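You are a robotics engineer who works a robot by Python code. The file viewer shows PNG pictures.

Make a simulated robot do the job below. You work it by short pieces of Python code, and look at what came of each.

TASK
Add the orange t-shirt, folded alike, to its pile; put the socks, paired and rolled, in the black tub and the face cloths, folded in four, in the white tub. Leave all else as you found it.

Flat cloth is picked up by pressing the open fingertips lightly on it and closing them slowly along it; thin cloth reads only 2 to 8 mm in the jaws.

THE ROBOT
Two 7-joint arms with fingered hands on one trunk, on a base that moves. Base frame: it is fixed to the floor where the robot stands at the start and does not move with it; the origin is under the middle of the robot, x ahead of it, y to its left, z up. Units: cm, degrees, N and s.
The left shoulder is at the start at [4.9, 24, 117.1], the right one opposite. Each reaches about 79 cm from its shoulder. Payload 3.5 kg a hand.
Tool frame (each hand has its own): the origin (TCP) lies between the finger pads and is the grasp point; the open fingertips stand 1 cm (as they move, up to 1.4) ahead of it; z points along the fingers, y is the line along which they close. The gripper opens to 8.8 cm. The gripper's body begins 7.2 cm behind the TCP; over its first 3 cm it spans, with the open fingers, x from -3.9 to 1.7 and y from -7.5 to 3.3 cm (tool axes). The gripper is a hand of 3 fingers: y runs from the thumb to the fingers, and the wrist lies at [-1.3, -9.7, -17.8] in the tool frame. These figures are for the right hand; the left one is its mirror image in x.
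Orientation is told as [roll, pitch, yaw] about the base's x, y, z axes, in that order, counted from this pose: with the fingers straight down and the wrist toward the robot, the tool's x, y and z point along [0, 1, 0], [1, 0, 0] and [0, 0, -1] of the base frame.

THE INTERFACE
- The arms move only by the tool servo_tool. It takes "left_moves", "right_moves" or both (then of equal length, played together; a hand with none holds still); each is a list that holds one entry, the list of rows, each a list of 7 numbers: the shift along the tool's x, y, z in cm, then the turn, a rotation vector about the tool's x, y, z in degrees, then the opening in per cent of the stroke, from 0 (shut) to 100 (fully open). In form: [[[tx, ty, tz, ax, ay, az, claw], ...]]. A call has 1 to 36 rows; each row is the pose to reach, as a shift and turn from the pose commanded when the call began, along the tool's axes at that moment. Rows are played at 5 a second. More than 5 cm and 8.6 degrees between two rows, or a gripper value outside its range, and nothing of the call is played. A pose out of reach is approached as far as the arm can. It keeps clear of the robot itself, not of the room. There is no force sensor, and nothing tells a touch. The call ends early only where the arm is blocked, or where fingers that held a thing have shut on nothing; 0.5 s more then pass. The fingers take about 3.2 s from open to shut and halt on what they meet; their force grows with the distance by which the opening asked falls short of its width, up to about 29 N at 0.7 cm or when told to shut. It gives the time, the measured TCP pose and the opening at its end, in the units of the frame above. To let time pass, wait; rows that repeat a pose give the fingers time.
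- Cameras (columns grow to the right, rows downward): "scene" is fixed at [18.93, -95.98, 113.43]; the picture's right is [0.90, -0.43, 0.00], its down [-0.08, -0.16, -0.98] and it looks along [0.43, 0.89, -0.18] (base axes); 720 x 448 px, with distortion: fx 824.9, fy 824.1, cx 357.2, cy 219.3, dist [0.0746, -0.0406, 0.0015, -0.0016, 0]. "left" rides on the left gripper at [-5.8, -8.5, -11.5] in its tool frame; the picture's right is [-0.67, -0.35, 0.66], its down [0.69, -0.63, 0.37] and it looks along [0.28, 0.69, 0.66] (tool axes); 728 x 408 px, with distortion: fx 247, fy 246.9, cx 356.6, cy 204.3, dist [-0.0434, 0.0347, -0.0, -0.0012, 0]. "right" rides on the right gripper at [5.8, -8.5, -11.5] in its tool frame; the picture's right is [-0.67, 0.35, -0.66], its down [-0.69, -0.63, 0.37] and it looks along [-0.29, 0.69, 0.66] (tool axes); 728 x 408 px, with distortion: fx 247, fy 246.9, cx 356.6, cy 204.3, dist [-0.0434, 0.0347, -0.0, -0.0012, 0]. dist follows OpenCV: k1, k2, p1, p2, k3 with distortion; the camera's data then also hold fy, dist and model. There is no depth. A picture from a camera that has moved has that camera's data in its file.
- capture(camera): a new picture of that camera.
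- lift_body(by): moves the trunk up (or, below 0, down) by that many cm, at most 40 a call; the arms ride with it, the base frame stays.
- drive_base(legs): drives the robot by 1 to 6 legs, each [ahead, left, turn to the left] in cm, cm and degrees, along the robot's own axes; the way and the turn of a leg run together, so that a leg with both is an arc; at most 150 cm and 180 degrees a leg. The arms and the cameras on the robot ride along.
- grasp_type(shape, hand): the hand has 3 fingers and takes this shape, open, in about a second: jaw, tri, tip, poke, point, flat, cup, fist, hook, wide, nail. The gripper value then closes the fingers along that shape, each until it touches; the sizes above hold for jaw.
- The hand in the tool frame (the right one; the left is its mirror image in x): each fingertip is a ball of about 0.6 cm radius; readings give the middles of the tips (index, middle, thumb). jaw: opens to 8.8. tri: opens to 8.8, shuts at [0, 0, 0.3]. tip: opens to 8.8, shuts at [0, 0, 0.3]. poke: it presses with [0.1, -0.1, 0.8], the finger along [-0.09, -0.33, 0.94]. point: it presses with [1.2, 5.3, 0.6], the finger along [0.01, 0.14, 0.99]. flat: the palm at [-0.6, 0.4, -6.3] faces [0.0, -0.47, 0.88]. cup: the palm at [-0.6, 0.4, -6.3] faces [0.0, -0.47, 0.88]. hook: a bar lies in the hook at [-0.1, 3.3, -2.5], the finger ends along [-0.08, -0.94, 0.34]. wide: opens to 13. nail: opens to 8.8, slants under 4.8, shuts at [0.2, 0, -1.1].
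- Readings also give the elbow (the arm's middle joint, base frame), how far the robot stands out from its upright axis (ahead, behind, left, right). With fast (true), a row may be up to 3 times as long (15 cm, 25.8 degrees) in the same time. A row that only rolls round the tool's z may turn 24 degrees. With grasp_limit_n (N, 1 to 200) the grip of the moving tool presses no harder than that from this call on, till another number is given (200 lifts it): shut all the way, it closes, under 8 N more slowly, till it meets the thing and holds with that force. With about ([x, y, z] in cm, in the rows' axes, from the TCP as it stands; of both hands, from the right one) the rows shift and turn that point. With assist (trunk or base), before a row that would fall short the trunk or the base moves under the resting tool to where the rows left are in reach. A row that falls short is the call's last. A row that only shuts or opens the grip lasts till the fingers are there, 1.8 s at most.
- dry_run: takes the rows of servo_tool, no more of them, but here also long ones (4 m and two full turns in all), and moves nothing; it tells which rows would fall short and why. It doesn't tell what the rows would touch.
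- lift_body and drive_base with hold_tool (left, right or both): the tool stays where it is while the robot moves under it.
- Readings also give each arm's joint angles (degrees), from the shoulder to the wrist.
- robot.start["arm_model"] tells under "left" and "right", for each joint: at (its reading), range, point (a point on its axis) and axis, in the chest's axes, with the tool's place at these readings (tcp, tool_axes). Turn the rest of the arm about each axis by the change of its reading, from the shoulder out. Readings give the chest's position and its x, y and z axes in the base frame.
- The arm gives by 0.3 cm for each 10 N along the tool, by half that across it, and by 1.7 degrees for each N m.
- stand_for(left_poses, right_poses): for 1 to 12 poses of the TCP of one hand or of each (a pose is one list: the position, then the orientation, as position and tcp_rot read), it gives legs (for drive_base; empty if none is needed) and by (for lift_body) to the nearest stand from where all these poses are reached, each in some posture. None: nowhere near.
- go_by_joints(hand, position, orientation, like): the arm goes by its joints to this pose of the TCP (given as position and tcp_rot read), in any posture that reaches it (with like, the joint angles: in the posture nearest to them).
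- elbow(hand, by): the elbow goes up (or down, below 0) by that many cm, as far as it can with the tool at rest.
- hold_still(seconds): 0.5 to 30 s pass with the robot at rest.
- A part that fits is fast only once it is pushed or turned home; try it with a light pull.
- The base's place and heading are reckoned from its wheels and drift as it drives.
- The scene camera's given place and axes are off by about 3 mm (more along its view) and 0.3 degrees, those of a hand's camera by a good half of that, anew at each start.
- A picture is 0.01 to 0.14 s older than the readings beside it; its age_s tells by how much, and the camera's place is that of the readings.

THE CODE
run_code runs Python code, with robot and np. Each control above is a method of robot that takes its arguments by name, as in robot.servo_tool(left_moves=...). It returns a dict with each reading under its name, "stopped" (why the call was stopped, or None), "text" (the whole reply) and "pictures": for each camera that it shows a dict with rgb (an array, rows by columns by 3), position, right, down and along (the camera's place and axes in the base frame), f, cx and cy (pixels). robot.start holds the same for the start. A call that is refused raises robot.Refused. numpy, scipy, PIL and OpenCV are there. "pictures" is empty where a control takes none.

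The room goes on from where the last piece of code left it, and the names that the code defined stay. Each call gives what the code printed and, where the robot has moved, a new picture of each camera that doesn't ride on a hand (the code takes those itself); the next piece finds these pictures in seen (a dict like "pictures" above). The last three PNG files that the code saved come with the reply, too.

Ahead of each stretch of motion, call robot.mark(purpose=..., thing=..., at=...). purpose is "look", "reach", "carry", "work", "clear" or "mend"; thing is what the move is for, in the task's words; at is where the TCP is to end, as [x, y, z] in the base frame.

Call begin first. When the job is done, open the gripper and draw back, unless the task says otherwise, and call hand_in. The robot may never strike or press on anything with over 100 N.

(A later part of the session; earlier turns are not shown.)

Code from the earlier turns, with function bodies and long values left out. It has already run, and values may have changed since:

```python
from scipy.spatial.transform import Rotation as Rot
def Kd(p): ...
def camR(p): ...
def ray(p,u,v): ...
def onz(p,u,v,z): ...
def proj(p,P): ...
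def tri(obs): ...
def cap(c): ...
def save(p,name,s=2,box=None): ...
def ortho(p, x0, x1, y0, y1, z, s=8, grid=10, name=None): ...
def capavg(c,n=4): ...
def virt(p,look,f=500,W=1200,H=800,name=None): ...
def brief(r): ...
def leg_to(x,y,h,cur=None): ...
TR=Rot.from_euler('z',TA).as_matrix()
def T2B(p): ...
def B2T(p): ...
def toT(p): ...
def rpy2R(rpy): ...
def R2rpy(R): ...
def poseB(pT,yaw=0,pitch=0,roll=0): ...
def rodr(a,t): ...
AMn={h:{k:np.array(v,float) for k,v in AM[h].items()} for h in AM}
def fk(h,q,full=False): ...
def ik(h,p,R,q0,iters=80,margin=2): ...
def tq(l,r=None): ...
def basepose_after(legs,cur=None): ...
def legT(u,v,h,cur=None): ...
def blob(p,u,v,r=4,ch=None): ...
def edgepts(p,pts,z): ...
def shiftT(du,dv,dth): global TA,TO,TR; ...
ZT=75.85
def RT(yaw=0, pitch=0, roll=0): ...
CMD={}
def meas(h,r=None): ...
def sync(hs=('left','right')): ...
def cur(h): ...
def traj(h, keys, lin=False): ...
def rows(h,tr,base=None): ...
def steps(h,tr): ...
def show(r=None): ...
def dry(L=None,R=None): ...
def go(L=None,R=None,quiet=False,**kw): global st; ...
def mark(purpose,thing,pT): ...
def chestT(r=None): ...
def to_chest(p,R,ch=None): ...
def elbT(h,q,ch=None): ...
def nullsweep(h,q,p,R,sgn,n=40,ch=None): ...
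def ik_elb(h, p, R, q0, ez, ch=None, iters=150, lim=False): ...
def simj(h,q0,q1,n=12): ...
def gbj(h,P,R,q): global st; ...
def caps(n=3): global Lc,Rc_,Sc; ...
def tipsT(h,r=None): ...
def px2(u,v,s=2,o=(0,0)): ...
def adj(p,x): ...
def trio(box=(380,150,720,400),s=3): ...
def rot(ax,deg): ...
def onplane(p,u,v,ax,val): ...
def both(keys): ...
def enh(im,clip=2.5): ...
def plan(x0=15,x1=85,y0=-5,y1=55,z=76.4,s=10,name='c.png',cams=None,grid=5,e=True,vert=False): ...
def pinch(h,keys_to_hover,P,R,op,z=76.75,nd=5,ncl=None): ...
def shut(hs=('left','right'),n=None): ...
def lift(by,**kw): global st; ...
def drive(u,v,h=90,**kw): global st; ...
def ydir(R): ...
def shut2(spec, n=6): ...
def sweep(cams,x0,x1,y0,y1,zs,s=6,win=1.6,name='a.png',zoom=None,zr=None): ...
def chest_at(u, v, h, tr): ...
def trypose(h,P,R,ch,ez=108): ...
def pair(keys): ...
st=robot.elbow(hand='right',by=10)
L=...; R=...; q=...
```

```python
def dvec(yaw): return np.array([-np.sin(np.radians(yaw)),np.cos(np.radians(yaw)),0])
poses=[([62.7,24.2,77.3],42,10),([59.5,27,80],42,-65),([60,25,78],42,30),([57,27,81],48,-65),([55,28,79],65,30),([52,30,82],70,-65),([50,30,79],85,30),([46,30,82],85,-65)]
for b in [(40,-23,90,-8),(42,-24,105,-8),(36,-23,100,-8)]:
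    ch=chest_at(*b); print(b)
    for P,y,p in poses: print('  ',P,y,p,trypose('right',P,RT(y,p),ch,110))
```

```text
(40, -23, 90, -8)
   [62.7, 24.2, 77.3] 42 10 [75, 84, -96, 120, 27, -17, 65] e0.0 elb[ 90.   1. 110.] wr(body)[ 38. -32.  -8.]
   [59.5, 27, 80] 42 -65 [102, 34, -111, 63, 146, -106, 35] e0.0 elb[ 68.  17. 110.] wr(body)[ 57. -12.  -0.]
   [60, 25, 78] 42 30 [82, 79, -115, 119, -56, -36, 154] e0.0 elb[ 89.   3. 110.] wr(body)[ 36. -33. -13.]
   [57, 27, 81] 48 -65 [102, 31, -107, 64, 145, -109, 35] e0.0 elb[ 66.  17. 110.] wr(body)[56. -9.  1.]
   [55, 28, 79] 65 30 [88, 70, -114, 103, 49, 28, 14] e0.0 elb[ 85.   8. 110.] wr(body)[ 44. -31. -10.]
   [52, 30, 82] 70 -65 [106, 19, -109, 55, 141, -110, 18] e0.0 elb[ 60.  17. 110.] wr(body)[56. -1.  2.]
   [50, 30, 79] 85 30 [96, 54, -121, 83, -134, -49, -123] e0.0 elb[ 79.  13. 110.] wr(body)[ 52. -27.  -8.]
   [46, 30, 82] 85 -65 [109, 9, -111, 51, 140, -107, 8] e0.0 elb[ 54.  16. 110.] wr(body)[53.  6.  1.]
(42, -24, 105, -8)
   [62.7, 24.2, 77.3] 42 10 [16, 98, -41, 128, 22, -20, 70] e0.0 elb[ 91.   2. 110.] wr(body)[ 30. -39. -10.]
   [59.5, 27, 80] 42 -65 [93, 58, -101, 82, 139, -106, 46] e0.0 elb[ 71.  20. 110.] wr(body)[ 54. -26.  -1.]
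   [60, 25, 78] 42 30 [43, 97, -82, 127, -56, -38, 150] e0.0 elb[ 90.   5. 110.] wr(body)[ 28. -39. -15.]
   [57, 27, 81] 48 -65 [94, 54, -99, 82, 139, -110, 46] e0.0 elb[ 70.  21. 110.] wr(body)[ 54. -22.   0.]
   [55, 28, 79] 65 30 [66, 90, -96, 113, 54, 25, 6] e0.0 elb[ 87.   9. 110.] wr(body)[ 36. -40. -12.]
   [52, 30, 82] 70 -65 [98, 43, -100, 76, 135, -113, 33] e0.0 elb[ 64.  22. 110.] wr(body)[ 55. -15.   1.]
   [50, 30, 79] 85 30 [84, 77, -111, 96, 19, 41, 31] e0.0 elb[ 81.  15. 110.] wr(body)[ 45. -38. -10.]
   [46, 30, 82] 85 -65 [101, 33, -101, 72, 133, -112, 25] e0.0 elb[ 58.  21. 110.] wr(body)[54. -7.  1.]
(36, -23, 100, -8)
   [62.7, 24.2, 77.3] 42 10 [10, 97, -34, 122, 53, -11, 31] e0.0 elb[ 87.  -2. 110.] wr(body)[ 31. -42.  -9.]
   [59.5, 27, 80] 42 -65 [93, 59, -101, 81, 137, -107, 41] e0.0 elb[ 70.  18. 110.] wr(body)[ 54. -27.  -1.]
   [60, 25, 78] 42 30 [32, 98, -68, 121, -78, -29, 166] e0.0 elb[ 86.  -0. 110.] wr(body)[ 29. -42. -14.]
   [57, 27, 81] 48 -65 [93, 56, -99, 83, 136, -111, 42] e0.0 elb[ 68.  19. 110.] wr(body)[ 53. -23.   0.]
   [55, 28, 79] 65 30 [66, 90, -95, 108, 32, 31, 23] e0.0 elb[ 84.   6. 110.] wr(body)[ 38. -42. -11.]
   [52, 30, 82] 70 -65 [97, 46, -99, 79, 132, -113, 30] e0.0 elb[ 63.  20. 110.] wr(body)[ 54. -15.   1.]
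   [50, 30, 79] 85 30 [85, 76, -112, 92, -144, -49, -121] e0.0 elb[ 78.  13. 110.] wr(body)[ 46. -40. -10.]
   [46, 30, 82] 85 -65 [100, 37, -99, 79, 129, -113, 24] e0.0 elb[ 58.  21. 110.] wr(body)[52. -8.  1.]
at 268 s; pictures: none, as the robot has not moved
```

```python
def simarm(h,q,tr,ch=None,k=0.0,sub=4,W=None,p0=None):
    ch=ch or chestT(); q=np.array(q,float); m=AMn[h]; lo,hi=m['range'].T; mid=(lo+hi)/2; half=(hi-lo)/2
    out=[]
    for P,R,o in tr:
        pc,Rt=to_chest(np.array(P,float),R,ch)
        for it in range(sub):
            a,B,pts,axs=fk(h,q,True)
            J=np.array([np.r_[np.cross(axs[i],a-pts[i]),20*np.array(axs[i])] for i in range(7)]).T
            e=np.r_[pc-a,20*Rot.from_matrix(Rt@B.T).as_rotvec()]
            Wm=np.diag(W if W is not None else np.ones(7))
            Jp=Wm@J.T@np.linalg.inv(J@Wm@J.T+0.3*np.eye(6))
            x=(q-mid)/half; g=-k*x**3
            dq=Jp@e+(np.eye(7)-Jp@J)@g
            q=np.clip(q+np.degrees(dq),lo,hi)
        a,B,pts,axs=fk(h,q,True)
        out.append((q.copy(),ch[0]+ch[1]@pts[3],np.linalg.norm(pc-a),ch[0]+ch[1]@pts[5]))
    return out
def mk(p0,R0,keys):
    global CMD
    old=dict(CMD); CMD['right']=(T2B(np.array(p0,float)),TR@R0); t=traj('right',keys); CMD.update(old); return t
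t=mk([60.3,24.6,79],RT(-6,26),[(3,[60.3,24.5,79.3],RT(-6,23),24),(7,[61,24,85],RT(5,8),40),(13,[63,22,90],RT(35,-6),45)])
for k in (0,0.01,0.03):
    o=simarm('right',[51,45,-60,116,22,-97,114],t,k=k); print(k,o[-1][0].round(0),o[-1][1].round(0))
print('obs [70, 65, -49, 112, 95, -83, 51] (92,-1,105)')
t=mk([60.24,38.12,88.87],RT(3,4),[(5,[60.8,31.5,87],RT(-4,14),0),(10,[61.4,29.6,82.4],RT(-2,26),0),(16,[60.3,24.6,79],RT(-6,26),0)])
for k in (0,0.01,0.03):
    o=simarm('right',[79, 42, -54, 78, 68, -81, 72],t,k=k); print(k,o[-1][0].round(0),o[-1][1].round(0))
print('obs [51, 45, -60, 116, 22, -97, 114] (87,-3,92)')
```

```text
0 [ 70.  64. -50. 111.  95. -82.  50.] [ 91.  -1. 105.]
0.01 [ 69.  63. -48. 111.  95. -83.  50.] [ 91.  -1. 105.]
0.03 [ 67.  62. -45. 111.  95. -86.  50.] [ 91.  -1. 104.]
obs [70, 65, -49, 112, 95, -83, 51] (92,-1,105)
0 [ 52.  45. -61. 115.  22. -96. 114.] [87. -2. 92.]
0.01 [ 50.  44. -58. 114.  21. -96. 112.] [86. -3. 91.]
0.03 [ 46.  42. -54. 114.  19. -95. 107.] [86. -4. 90.]
obs [51, 45, -60, 116, 22, -97, 114] (87,-3,92)
at 268 s; pictures: none, as the robot has not moved
```

```python
q0=np.array(st['right_joint angles']); 
def trial(b,ez=None):
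    ch=chest_at(*b)
    # start pose after driving (hand rides along)
    c,Rc=ch; a,B=fk('right',q0); p0=c+Rc@a; R0=Rc@B
    keys=[(8,[62.7,24.2,80],RT(42,8),50),(11,[62.7,24.2,77.3],RT(42,8),50),(22,[59.5,27,80],RT(42,-65),0),(26,[57,30,84],RT(42,-50),0),(36,[60,26,81],RT(42,25),0),(39,[60,26,78],RT(42,25),0),(52,[56,28,81],RT(55,-65),0),(56,[53,30,86],RT(55,-50),0),(66,[55,28,79],RT(65,28),0),(80,[52,28,82],RT(75,-65),0),(84,[49,29,87],RT(75,-50),0),(94,[50,28,79],RT(80,28),0),(108,[46,28,82],RT(85,-65),0)]
    t=mk(p0,R0,keys); o=simarm('right',q0,t,ch)
    print(b,p0.round(0))
    for k in keys:
        q,e,err,w=o[k[0]-1]; print('  ',k[0],q.round(0).astype(int).tolist(),'elb',e.round(0),'wr',w.round(0),'err %.1f'%err)
    print('  max dq',np.abs(np.diff([x[0] for x in o],axis=0)).max(0).round(0))
trial((46,-23,90,-8)); trial((42,-24,95,-8))
```

```text
(46, -23, 90, -8) [63. 30. 90.]
   8 [42, 67, -44, 124, 64, -54, 39] elb [95. -1. 98.] wr [72. 16. 96.] err 0.0
   11 [39, 65, -45, 121, 60, -51, 37] elb [95. -1. 96.] wr [72. 16. 94.] err 0.0
   22 [90, 26, -82, 56, 138, -129, 53] elb [ 71.  16. 104.] wr [52. 37. 96.] err 0.0
   26 [92, 31, -74, 65, 128, -120, 50] elb [ 74.  16. 106.] wr [ 53.  36. 103.] err 0.0
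   36 [33, 62, -39, 123, 44, -37, 38] elb [94. -3. 94.] wr [72. 15. 93.] err 0.0
   39 [31, 59, -40, 120, 40, -33, 35] elb [94. -4. 93.] wr [72. 15. 90.] err 0.0
   52 [94, 18, -85, 51, 136, -130, 43] elb [ 67.  16. 105.] wr [47. 36. 97.] err 0.0
   56 [97, 25, -77, 61, 130, -120, 42] elb [ 70.  17. 108.] wr [ 48.  35. 105.] err 0.0
   66 [38, 50, -37, 104, 97, -39, -27] elb [90.  0. 91.] wr [71. 22. 90.] err 0.0
   80 [97, 13, -88, 53, 131, -128, 31] elb [ 63.  16. 106.] wr [41. 32. 98.] err 0.0
   84 [100, 20, -79, 63, 129, -120, 29] elb [ 66.  17. 109.] wr [ 42.  32. 106.] err 0.0
   94 [44, 38, -35, 93, 112, -57, -39] elb [84.  4. 89.] wr [67. 26. 90.] err 0.0
   108 [99, -1, -86, 39, 126, -128, 20] elb [ 57.  14. 105.] wr [34. 30. 98.] err 0.0
  max dq [ 8.  7.  4. 12. 10. 10. 16.]
(42, -24, 95, -8) [54. 30. 90.]
   8 [31, 81, -37, 124, 67, -41, 32] elb [ 93.  -2. 103.] wr [72. 16. 96.] err 0.0
   11 [29, 77, -39, 122, 63, -40, 30] elb [ 92.  -3. 101.] wr [72. 16. 94.] err 0.0
   22 [85, 40, -80, 66, 136, -128, 53] elb [ 71.  17. 104.] wr [52. 37. 96.] err 0.0
   26 [86, 45, -72, 74, 128, -120, 50] elb [ 73.  16. 106.] wr [ 53.  36. 103.] err 0.0
   36 [20, 72, -28, 123, 48, -27, 31] elb [92. -5. 98.] wr [72. 15. 93.] err 0.0
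   39 [19, 69, -31, 120, 45, -24, 28] elb [92. -5. 96.] wr [72. 15. 90.] err 0.0
   52 [89, 34, -83, 64, 135, -129, 46] elb [ 68.  17. 105.] wr [47. 36. 97.] err 0.0
   56 [92, 40, -74, 73, 130, -121, 44] elb [ 70.  17. 107.] wr [ 48.  35. 105.] err 0.0
   66 [27, 55, -25, 105, 108, -42, -36] elb [87. -2. 91.] wr [71. 22. 90.] err 0.0
   80 [93, 28, -85, 68, 130, -128, 35] elb [ 64.  18. 106.] wr [41. 32. 98.] err 0.0
   84 [95, 35, -76, 76, 128, -122, 33] elb [ 67.  18. 108.] wr [ 42.  32. 106.] err 0.0
   94 [35, 45, -25, 96, 118, -61, -42] elb [82.  2. 89.] wr [67. 26. 90.] err 0.0
   108 [95, 18, -85, 61, 127, -129, 29] elb [ 59.  17. 105.] wr [34. 30. 98.] err 0.0
  max dq [ 9.  6.  5.  9. 10. 11. 16.]
at 268 s; pictures: none, as the robot has not moved
```

```python
mark('reach','socks',[62.7,24.2,77.3])
drive(41,-24,95); show()
L=traj('left',[(8,[29,27,92],RT(-55,-5),45)])
R=traj('right',[(8,[63.2,23.6,81.5],RT(42,8),55)])
o=simarm('right',st['right_joint angles'],R); print(o[-1])
q=dry(L,R)
if 'every row is in reach' in q['text']:
    go(L,R); caps(3); trio(); plan(40,75,12,47,ZT+0.8,22)
```

```text
left T [20.09 38.51 94.12] err [0. 0. 0.] rot err 0.0 w 3.86 elb [  2.  10. 107.] q [84, 47, -49, 75, 104, -96, 36]
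right T [52.9  30.47 90.2 ] err [0. 0. 0.] rot err 0.0 w 3.89 elb [ 84.  10. 105.] q [70, 65, -49, 112, 95, -83, 50]
t 269.2 base [ 41.  -23.8] 95.0 chest [ 40.9 -20.  109.1] bow 12.4 [-17.1, 28.3]
(array([ 28.31363325,  85.64007525, -35.22700771, 126.46217747,
        68.91342626, -38.07566826,  30.8803546 ]), array([ 92.75221257,  -3.14963558, 105.27901805]), np.float64(2.5596294500751614e-09), array([72.20999429, 15.47169818, 97.75166367]))
left (np.float64(1.8), np.float64(3.3)) 8
right (np.float64(1.9), np.float64(1.7)) 8
every row is in reach
left fingertips at the last pose, as now bent (base frame): [[92.9, 3.3, 91.4], [92.0, 4.5, 91.4], [88.6, 0.5, 92.0]]
right fingertips at the last pose, as now bent (base frame): [[122.8, 2.6, 81.5], [123.7, 3.6, 81.5], [126.8, -0.7, 80.9]]
left T [29.08 27.05 91.98] err [ 0.08  0.05 -0.02] rot err 0.1 w 3.86 elb [ -1.   7. 103.] q [74, 51, -46, 106, 103, -88, 32]
right T [63.23 23.61 81.49] err [ 0.03  0.01 -0.01] rot err 0.4 w 4.73 elb [ 93.  -3. 106.] q [29, 86, -36, 127, 70, -38, 31]
t 271.4 base [ 41.  -23.8] 94.9 chest [ 41.  -20.1 109.1] bow 12.3 [-17.1, 28.3]
at 271 s; pictures: scene, a.png, b.png, c.png
```

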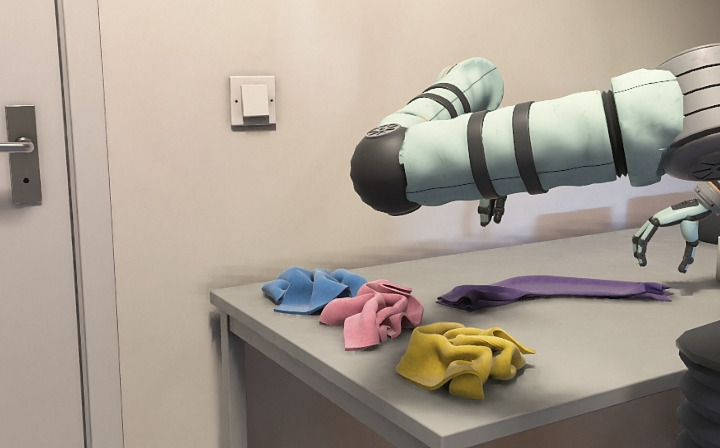

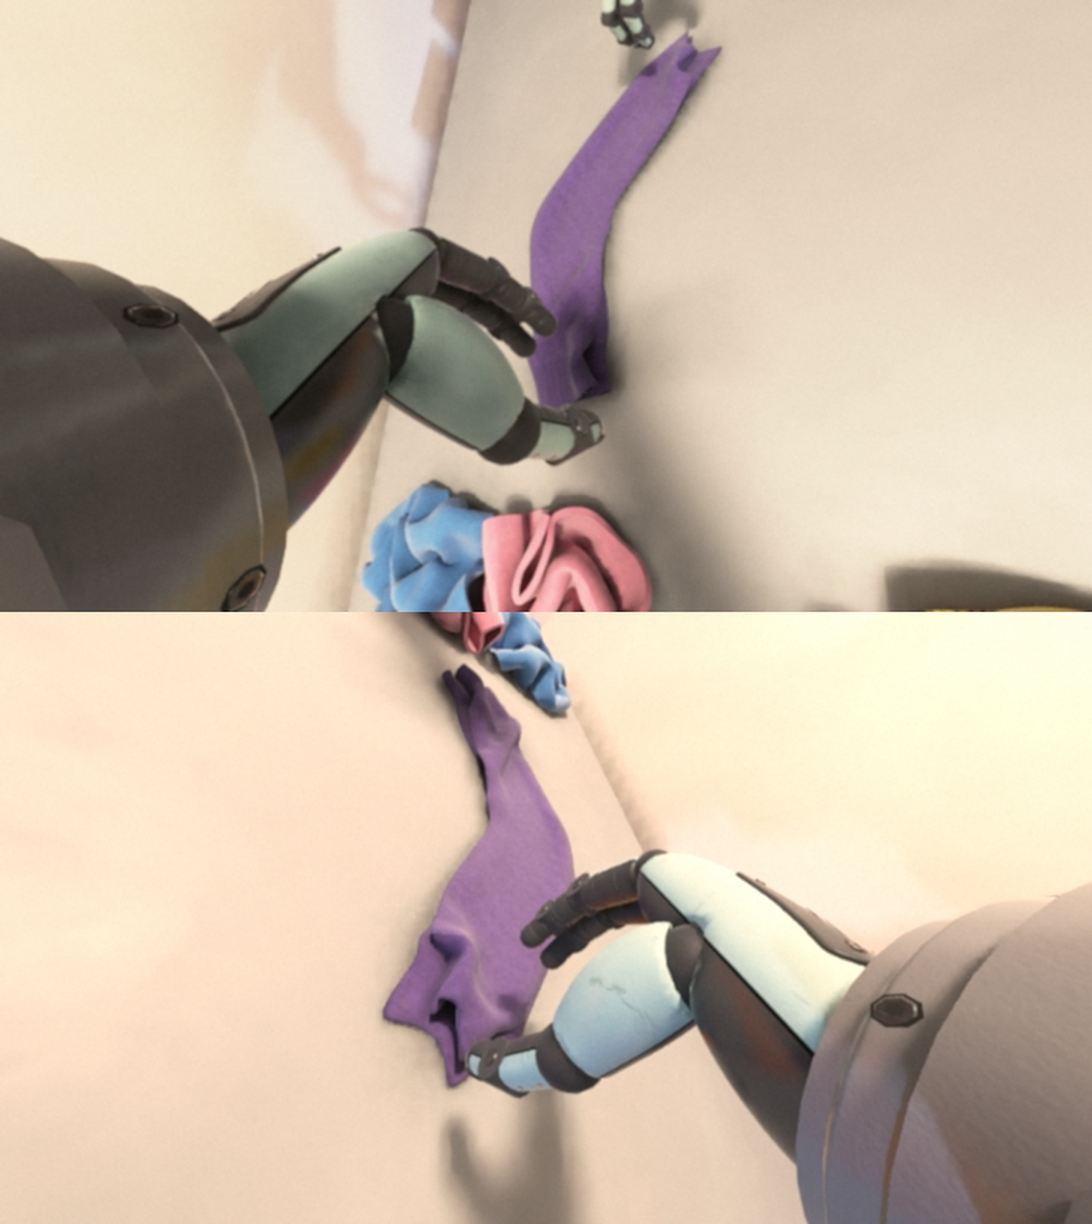

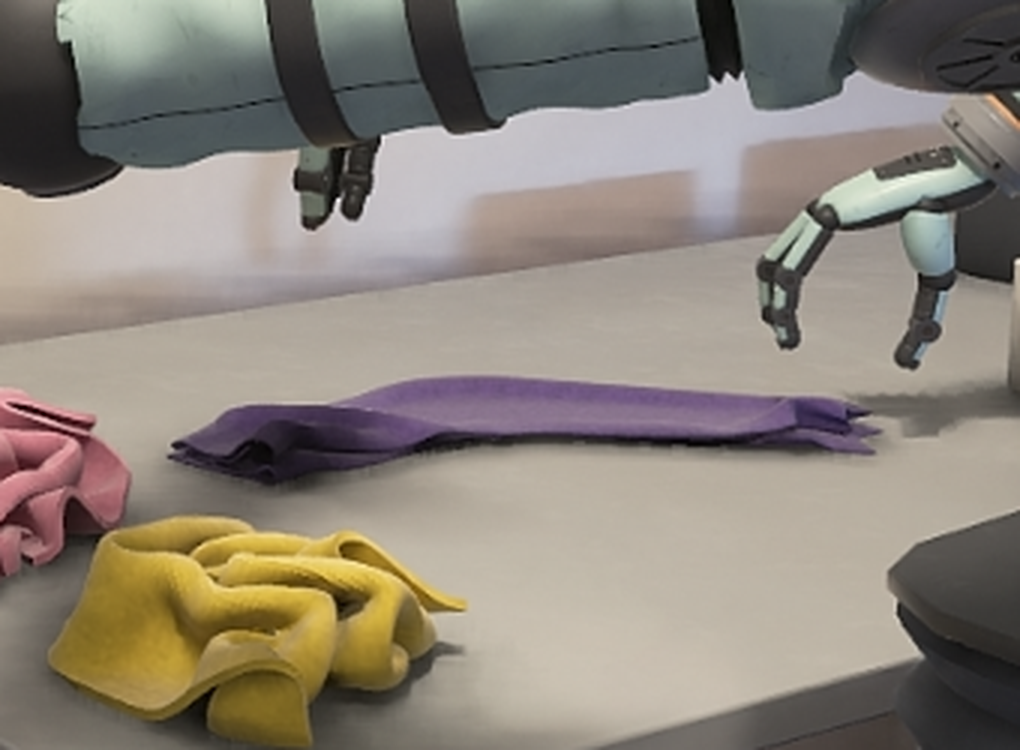

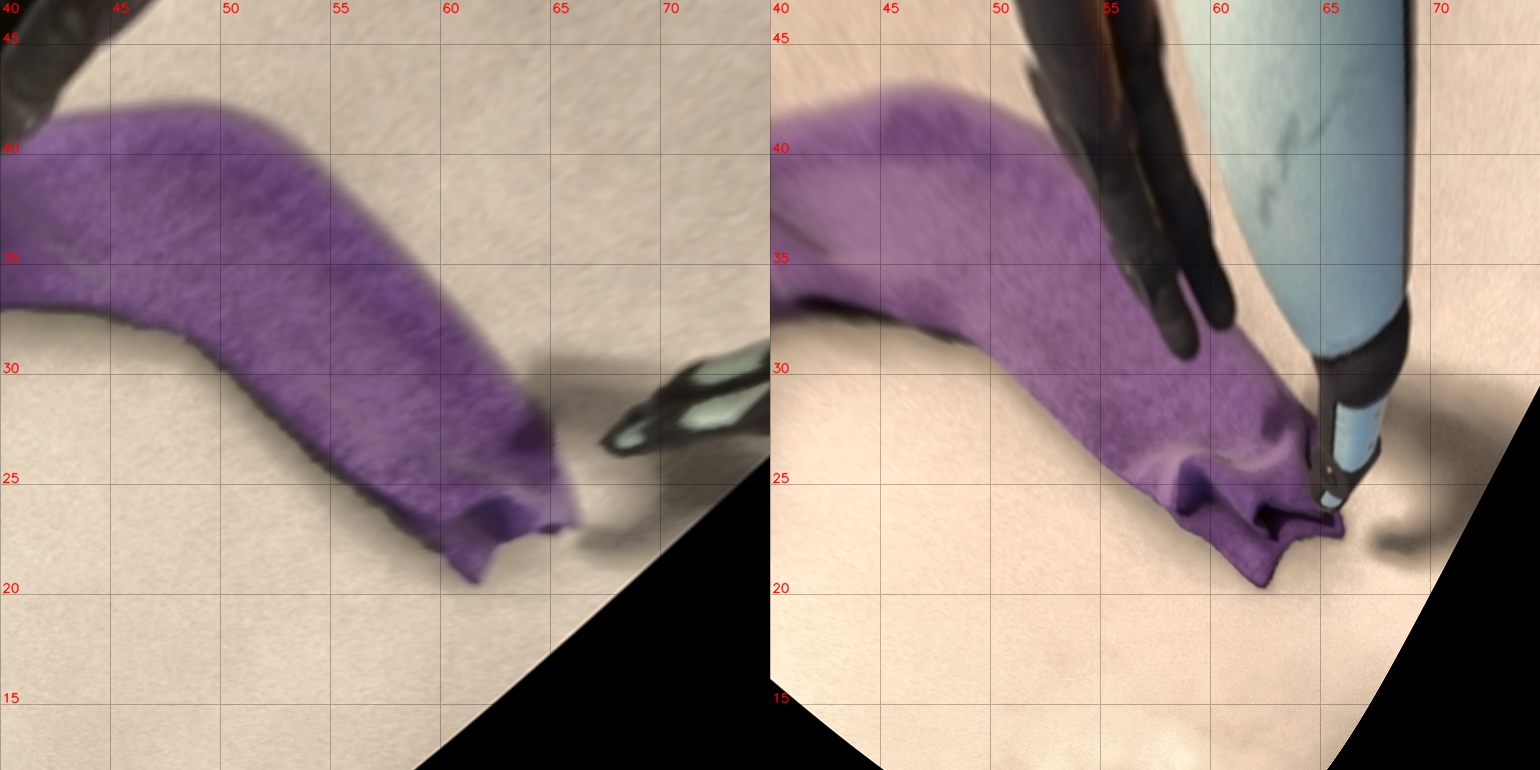

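```python
RO=np.array([63.7,22.6,0]); RY=42
def rp(s,z,lat=0): return RO+s*dvec(RY)+lat*dvec(RY+90)+np.array([0,0,z])
def gor(tr,**kw):
    o=simarm('right',st['right_joint angles'],tr); E=np.array([x[1] for x in o]); i=E[:,2].argmin()
    print('steps',steps('right',tr),'lowest elbow',E[i].round(0),'max err %.2f'%max(x[2] for x in o),'qend',o[-1][0].round(0))
    return go(None,tr,**kw)
gor(traj('right',[(2,rp(1.7,78.8),RT(RY,8),55),(4,rp(1.7,77.2),RT(RY,8),55)]))
gor(traj('right',[(8,rp(2.0,77.1),RT(RY,8),0)]),grasp_limit_n=12)
caps(3); trio((560,220,720,340),6)
```

```text
steps (np.float64(1.6), np.float64(0.0)) lowest elbow [ 92.  -3. 101.] max err 0.00 qend [ 27.  78. -38. 122.  62. -38.  30.]
left T [29.07 27.01 92.03] err [0.07 0.01 0.03] rot err 0.1 w 3.86 elb [ -1.   7. 103.] q [74, 51, -46, 106, 103, -88, 32]
right T [62.63 23.86 77.33] err [ 0.06 -0.    0.13] rot err 0.4 w 4.73 elb [ 92.  -3. 102.] q [27, 79, -38, 123, 63, -38, 30]
t 272.5 base [ 41.  -23.8] 94.9 chest [ 41.  -20.1 109.1] bow 12.3 [-17.1, 28.3]
steps (np.float64(0.0), np.float64(0.0)) lowest elbow [ 92.  -3. 101.] max err 0.00 qend [ 28.  78. -38. 122.  62. -38.  30.]
left T [29.07 27.02 92.01] err [0.07 0.02 0.01] rot err 0.1 w 3.86 elb [ -1.   7. 103.] q [74, 51, -46, 106, 103, -88, 32]
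right T [62.34 24.14 77.08] err [-0.03  0.06 -0.02] rot err 0.4 w 1.04 elb [ 92.  -3. 101.] q [28, 78, -38, 122, 63, -38, 30]
t 275.8 base [ 41.  -23.8] 94.9 chest [ 41.  -20.1 109.1] bow 12.3 [-17.1, 28.3]
at 276 s; pictures: scene, a.png, b.png
```

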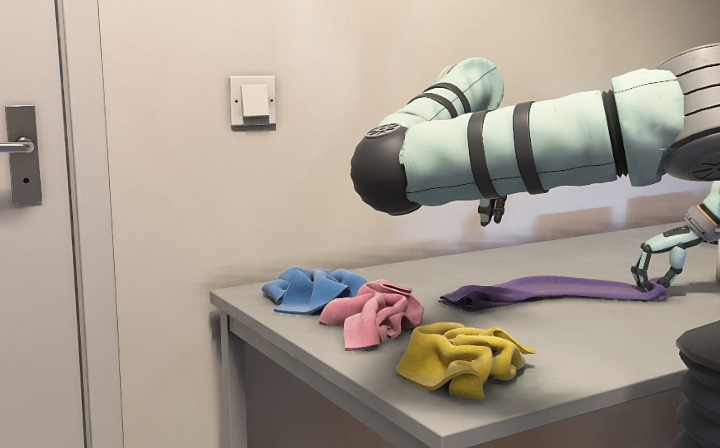

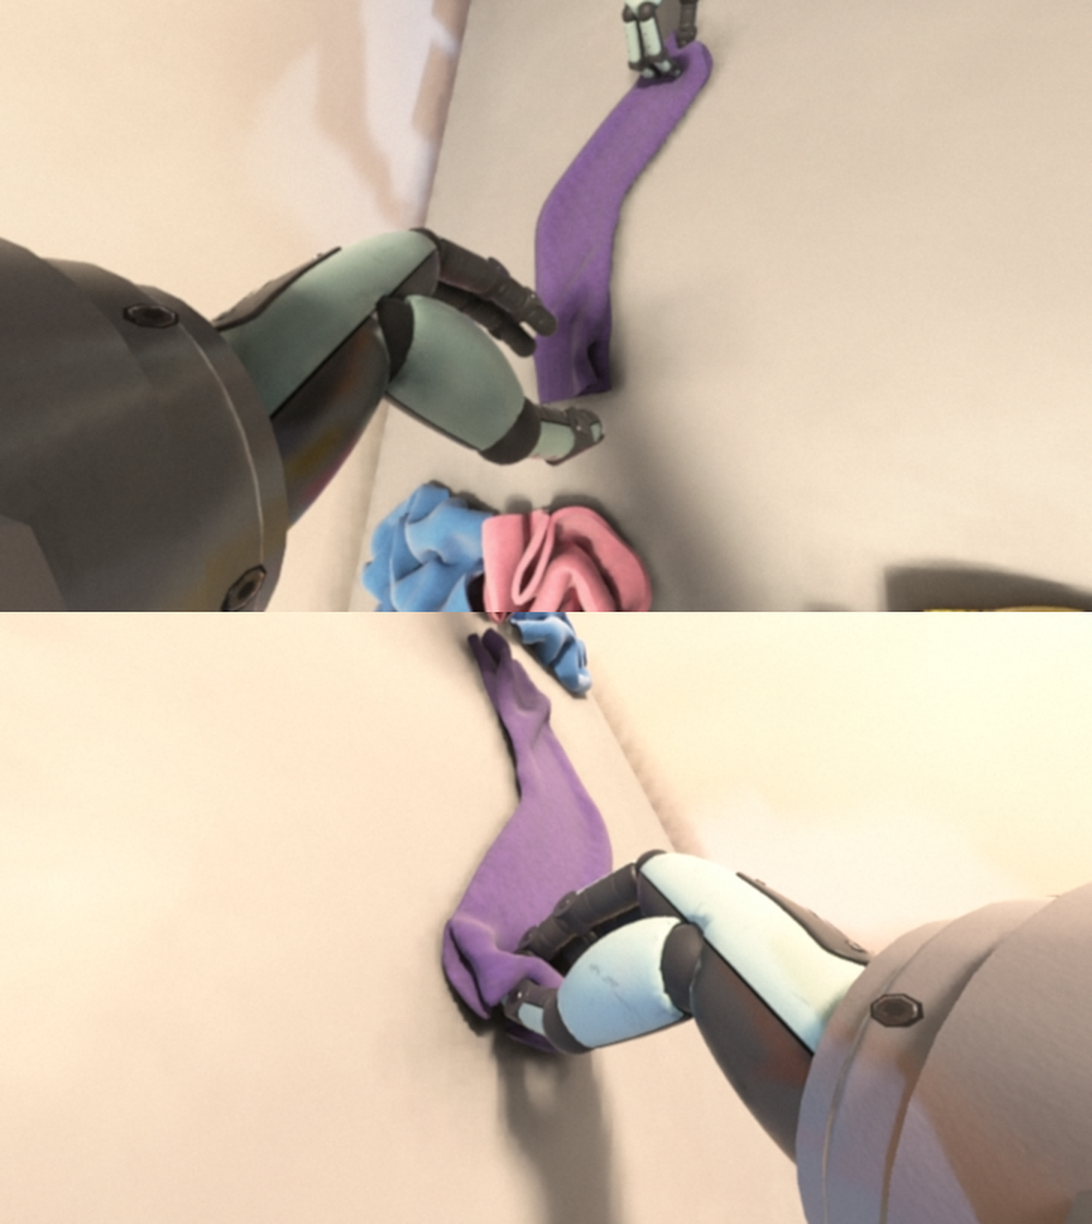

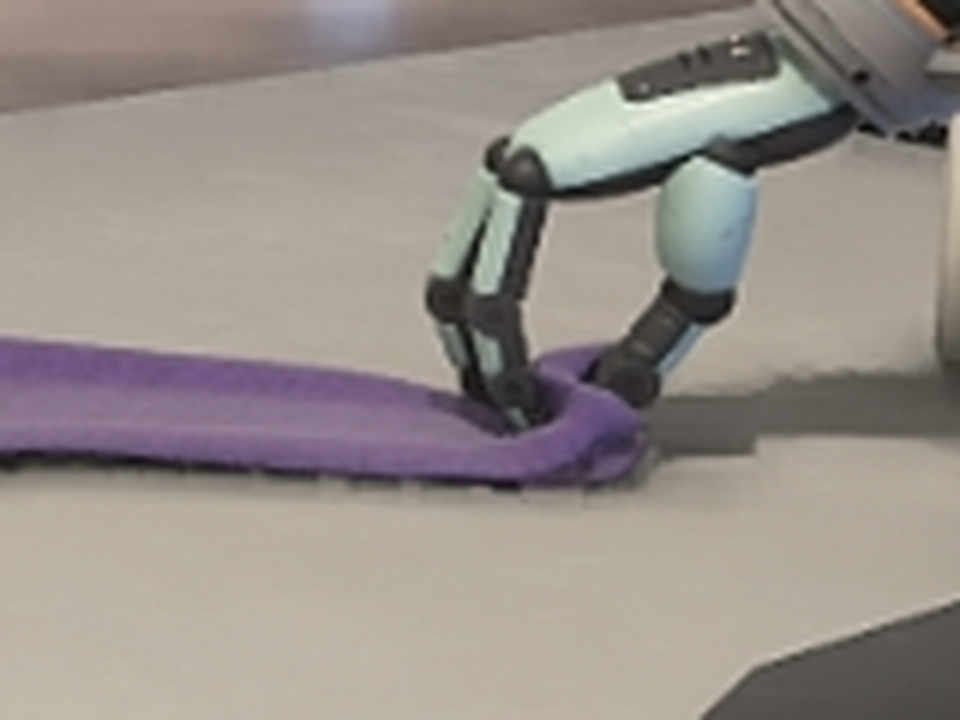

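```python
mark('work','socks',rp(7,80))
gor(traj('right',[(4,rp(2.6,79.3),RT(RY,-18),0),(8,rp(4.6,80.6),RT(RY,-46),0),(11,rp(7,80),RT(RY,-66),0)]))
caps(3); trio((560,220,720,340),6)
```

```text
steps (np.float64(1.0), np.float64(7.0)) lowest elbow [ 91.  -1. 102.] max err 0.00 qend [  85.   38.  -81.   63.  136. -130.   52.]
left T [29.04 26.99 92.03] err [ 0.04 -0.01  0.03] rot err 0.1 w 3.86 elb [ -1.   7. 103.] q [74, 51, -46, 107, 103, -88, 32]
right T [59.01 27.85 79.9 ] err [-0.    0.05 -0.1 ] rot err 0.2 w 1.01 elb [ 70.  17. 104.] q [85, 39, -81, 64, 137, -129, 52]
t 278.7 base [ 41.  -23.8] 94.9 chest [ 40.9 -20.  109.1] bow 12.4 [-17.1, 28.3]
at 279 s; pictures: scene, a.png, b.png
```

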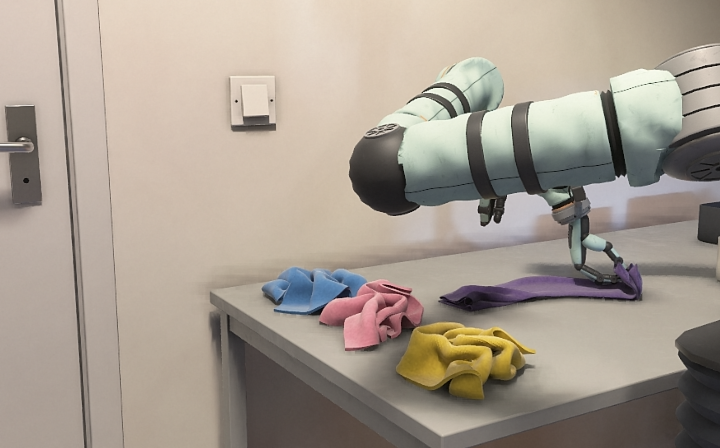

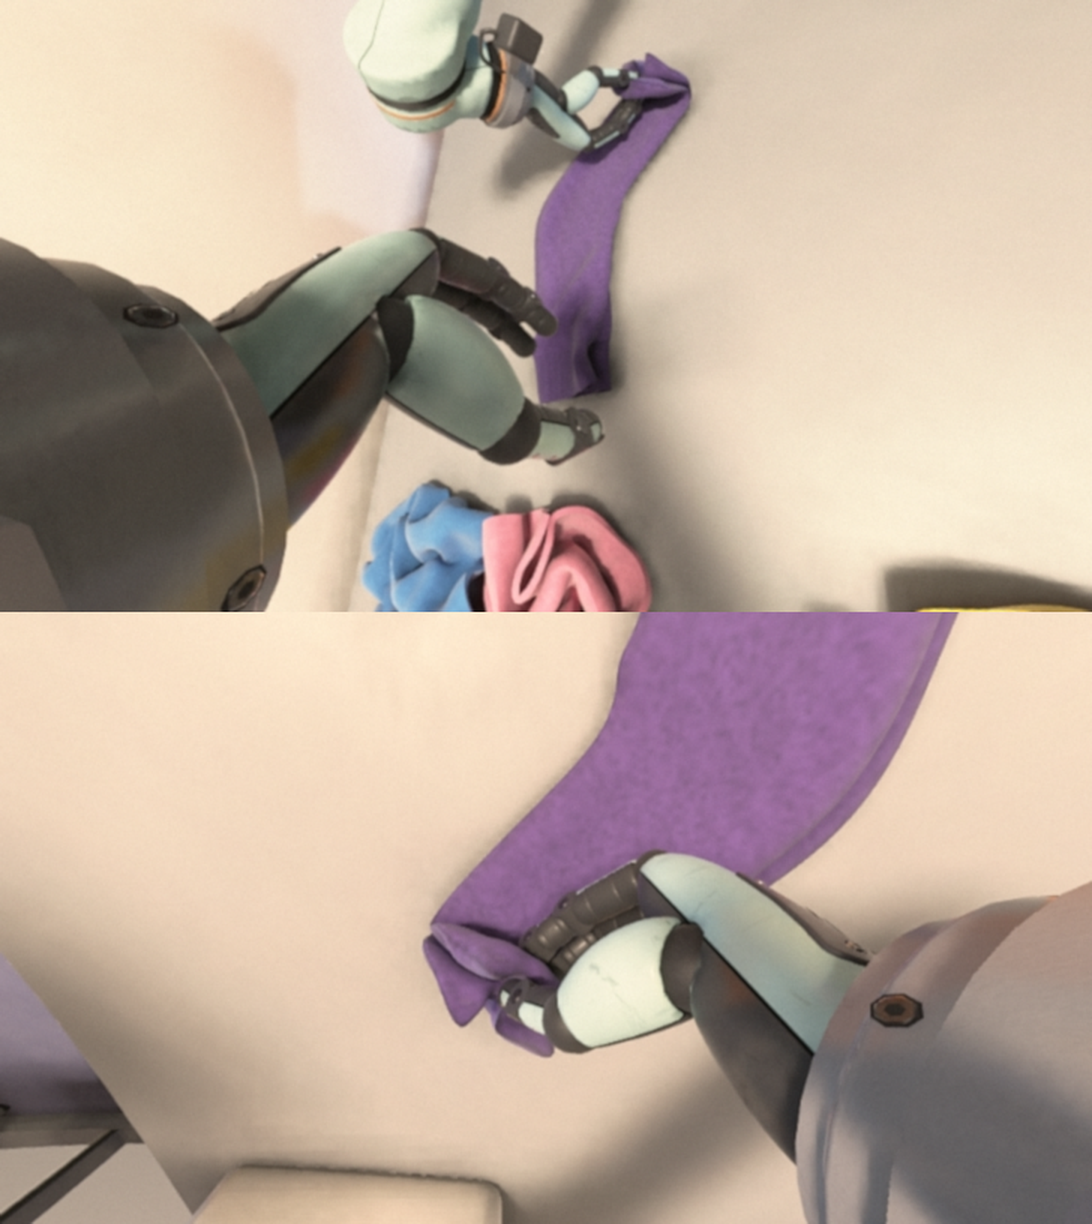

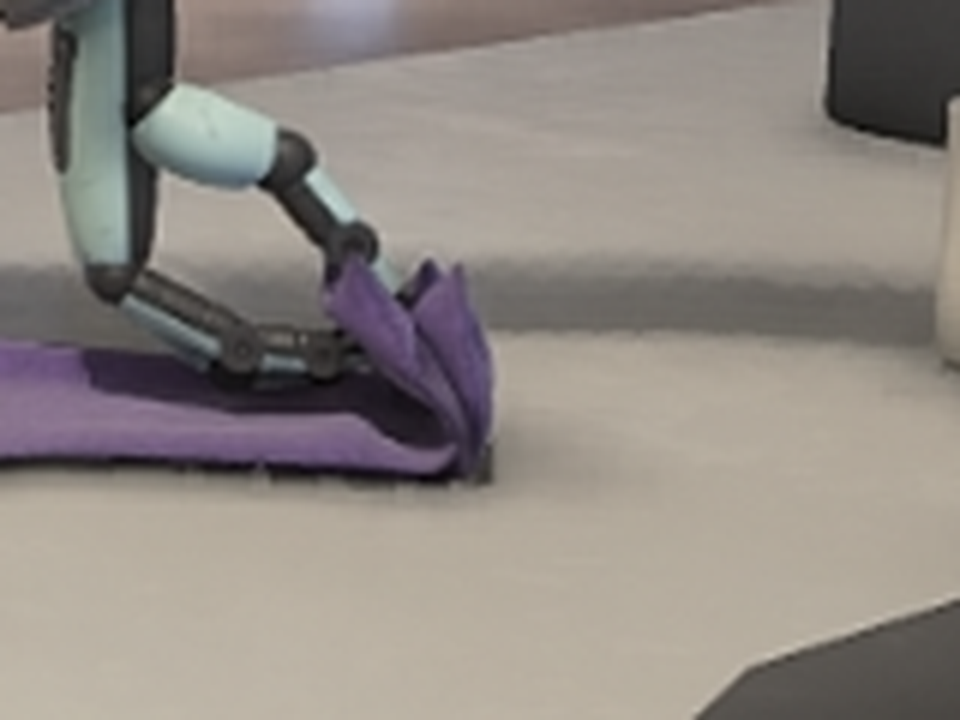

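```python
gor(traj('right',[(4,rp(10.2,78.7),RT(RY,-58),0)]),quiet=True)
gor(traj('right',[(3,rp(11.4,79.0),RT(RY,-54),20),(5,rp(13.2,79.2),RT(RY,-46),26),(9,rp(12.5,82.5),RT(RY,-20),45),(13,rp(8,83),RT(RY,8),70)]))
caps(3); trio((560,220,720,340),6); plan(40,75,12,47,ZT+0.8,22)
```

```text
steps (np.float64(0.9), np.float64(2.0)) lowest elbow [ 69.  17. 103.] max err 0.00 qend [  83.   37.  -75.   60.  127. -121.   46.]
steps (np.float64(1.5), np.float64(7.0)) lowest elbow [ 90.   2. 102.] max err 0.00 qend [ 44.  74. -42. 119.  72. -50.  35.]
left T [29.04 27.08 91.96] err [ 0.04  0.08 -0.04] rot err 0.1 w 3.86 elb [ -1.   7. 103.] q [74, 51, -46, 106, 104, -88, 32]
right T [58.41 28.56 82.89] err [ 0.07  0.02 -0.11] rot err 0.2 w 5.99 elb [ 90.   2. 102.] q [43, 74, -40, 120, 73, -51, 34]
t 283.6 base [ 41.  -23.8] 94.9 chest [ 40.9 -20.  109.1] bow 12.4 [-17.1, 28.3]
at 284 s; pictures: scene, a.png, b.png, c.png
```

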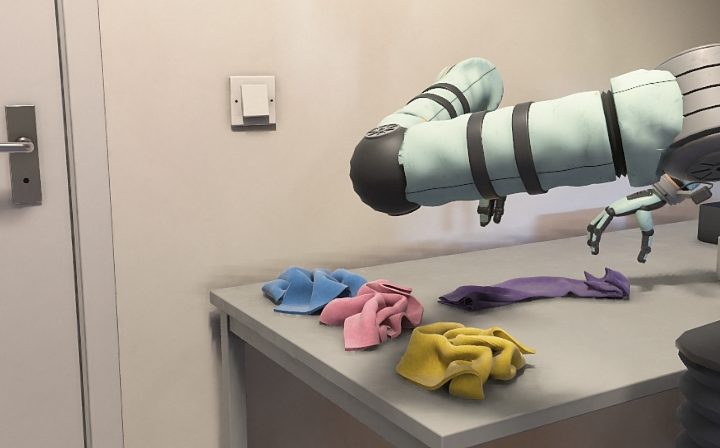

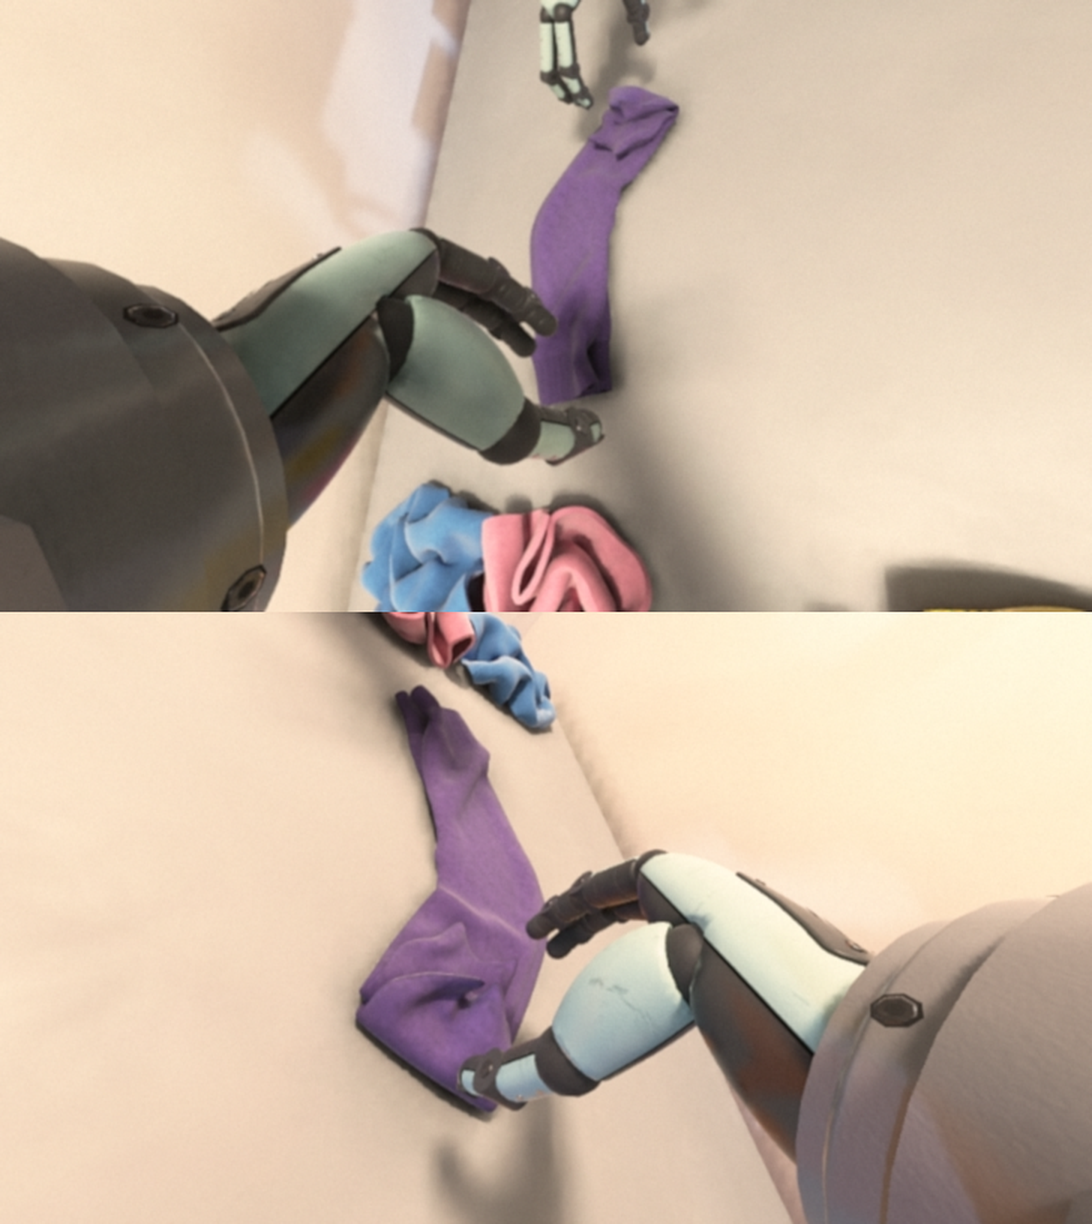

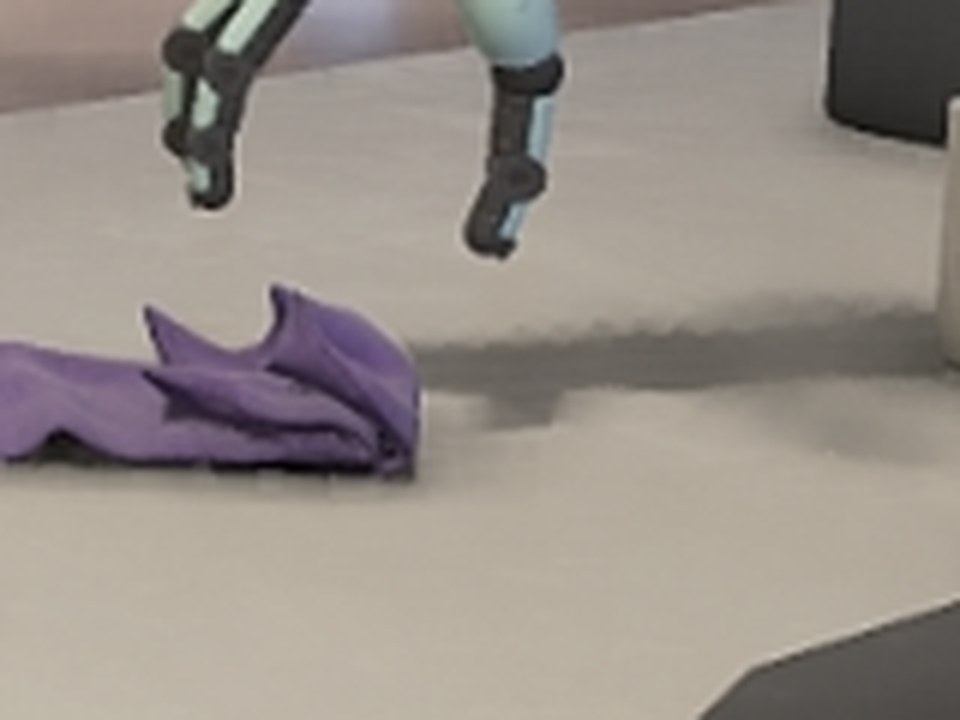

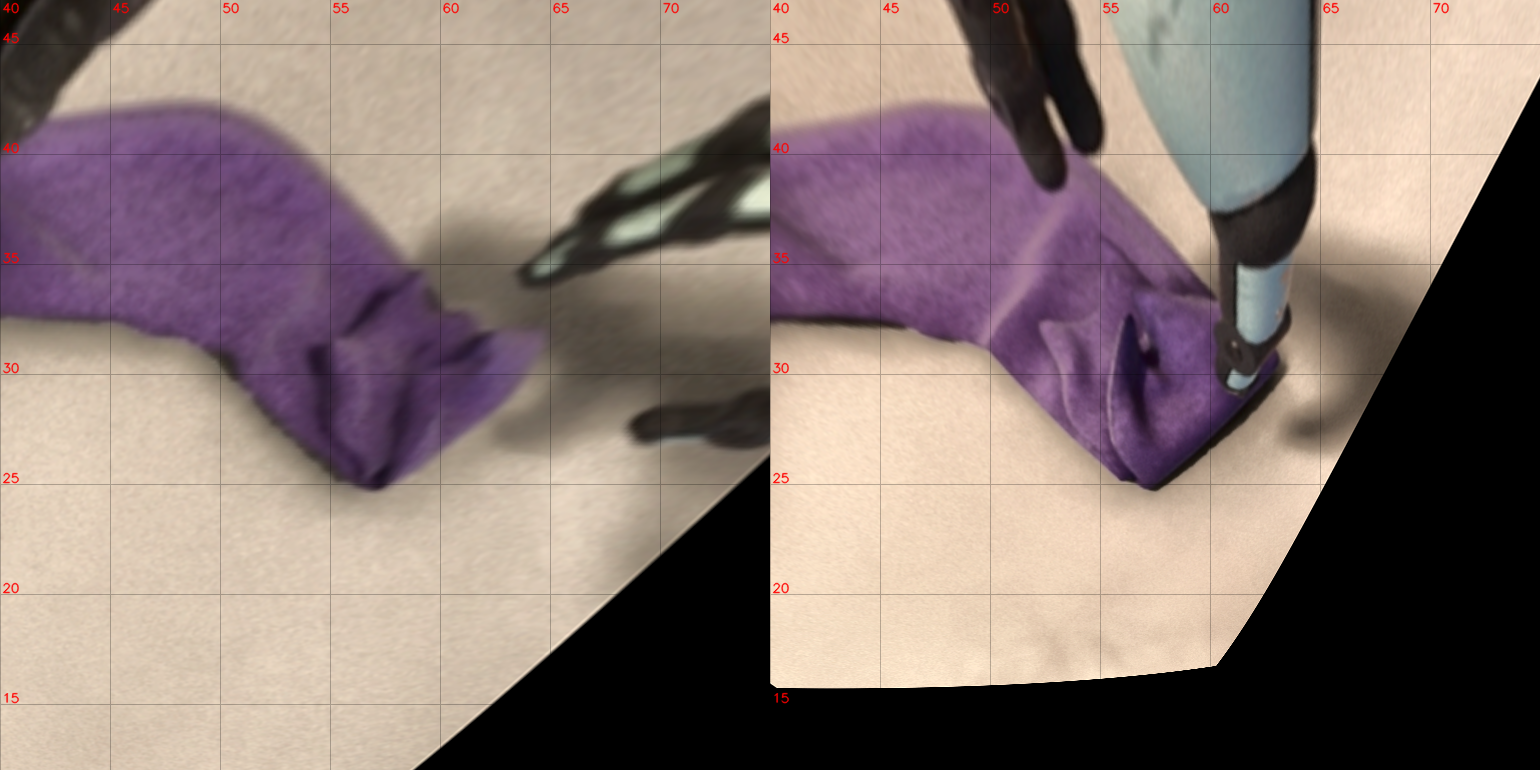

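```python
def kF(row,Fs,Fz,pitch,dist,lat=0,yaw=None):
    p=np.radians(pitch); s=Fs-dist/2*np.cos(p)-0.3*np.sin(p); z=Fz-dist/2*np.sin(p)+0.3*np.cos(p)
    return (row,rp(s,ZT+z,lat),RT(RY if yaw is None else yaw,pitch),max(0,(dist-1.17)/0.088))
RO=np.array([60.3,27.5,0]); RY=43   # origin on the rear fold
gor(traj('right',[kF(3,4.4,4.6,16,6.1),kF(6,4.4,2.3,15,6.0),kF(11,4.2,2.2,23,3.7)]))
caps(3); save(Sc,'c.png',6,(560,220,720,340))
gor(traj('right',[kF(4,4.3,2.4,-5,3.1),kF(8,4.8,2.8,-35,2.8),kF(11,5.6,2.9,-58,2.8)]))
caps(3); trio((560,220,720,340),6)
```

```text
steps (np.float64(1.2), np.float64(2.7)) lowest elbow [90. -2. 96.] max err 0.00 qend [ 27.  67. -36. 113.  55. -25.  21.]
left T [29.05 27.01 91.99] err [ 0.05  0.01 -0.01] rot err 0.1 w 3.86 elb [ -1.   7. 103.] q [74, 51, -46, 106, 104, -88, 32]
right T [58.68 29.3  77.52] err [ 0.01  0.06 -0.08] rot err 0.3 w 1.79 elb [90. -2. 96.] q [27, 67, -36, 114, 56, -25, 20]
t 286.9 base [ 41.  -23.8] 94.9 chest [ 41.  -20.1 109.1] bow 12.3 [-17.1, 28.3]
steps (np.float64(0.5), np.float64(7.7)) lowest elbow [89. -0. 97.] max err 0.00 qend [  86.   36.  -76.   57.  128. -123.   44.]
left T [29.02 26.98 92.01] err [ 0.02 -0.02  0.01] rot err 0.1 w 3.86 elb [ -1.   7. 103.] q [74, 51, -46, 107, 103, -88, 32]
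right T [56.8  31.3  80.06] err [-0.02  0.06 -0.04] rot err 0.3 w 1.18 elb [ 68.  17. 104.] q [86, 36, -77, 58, 129, -123, 44]
t 289.7 base [ 41.  -23.8] 94.9 chest [ 40.9 -20.  109.1] bow 12.4 [-17.1, 28.3]
at 290 s; pictures: scene, c.png, a.png, b.png
```

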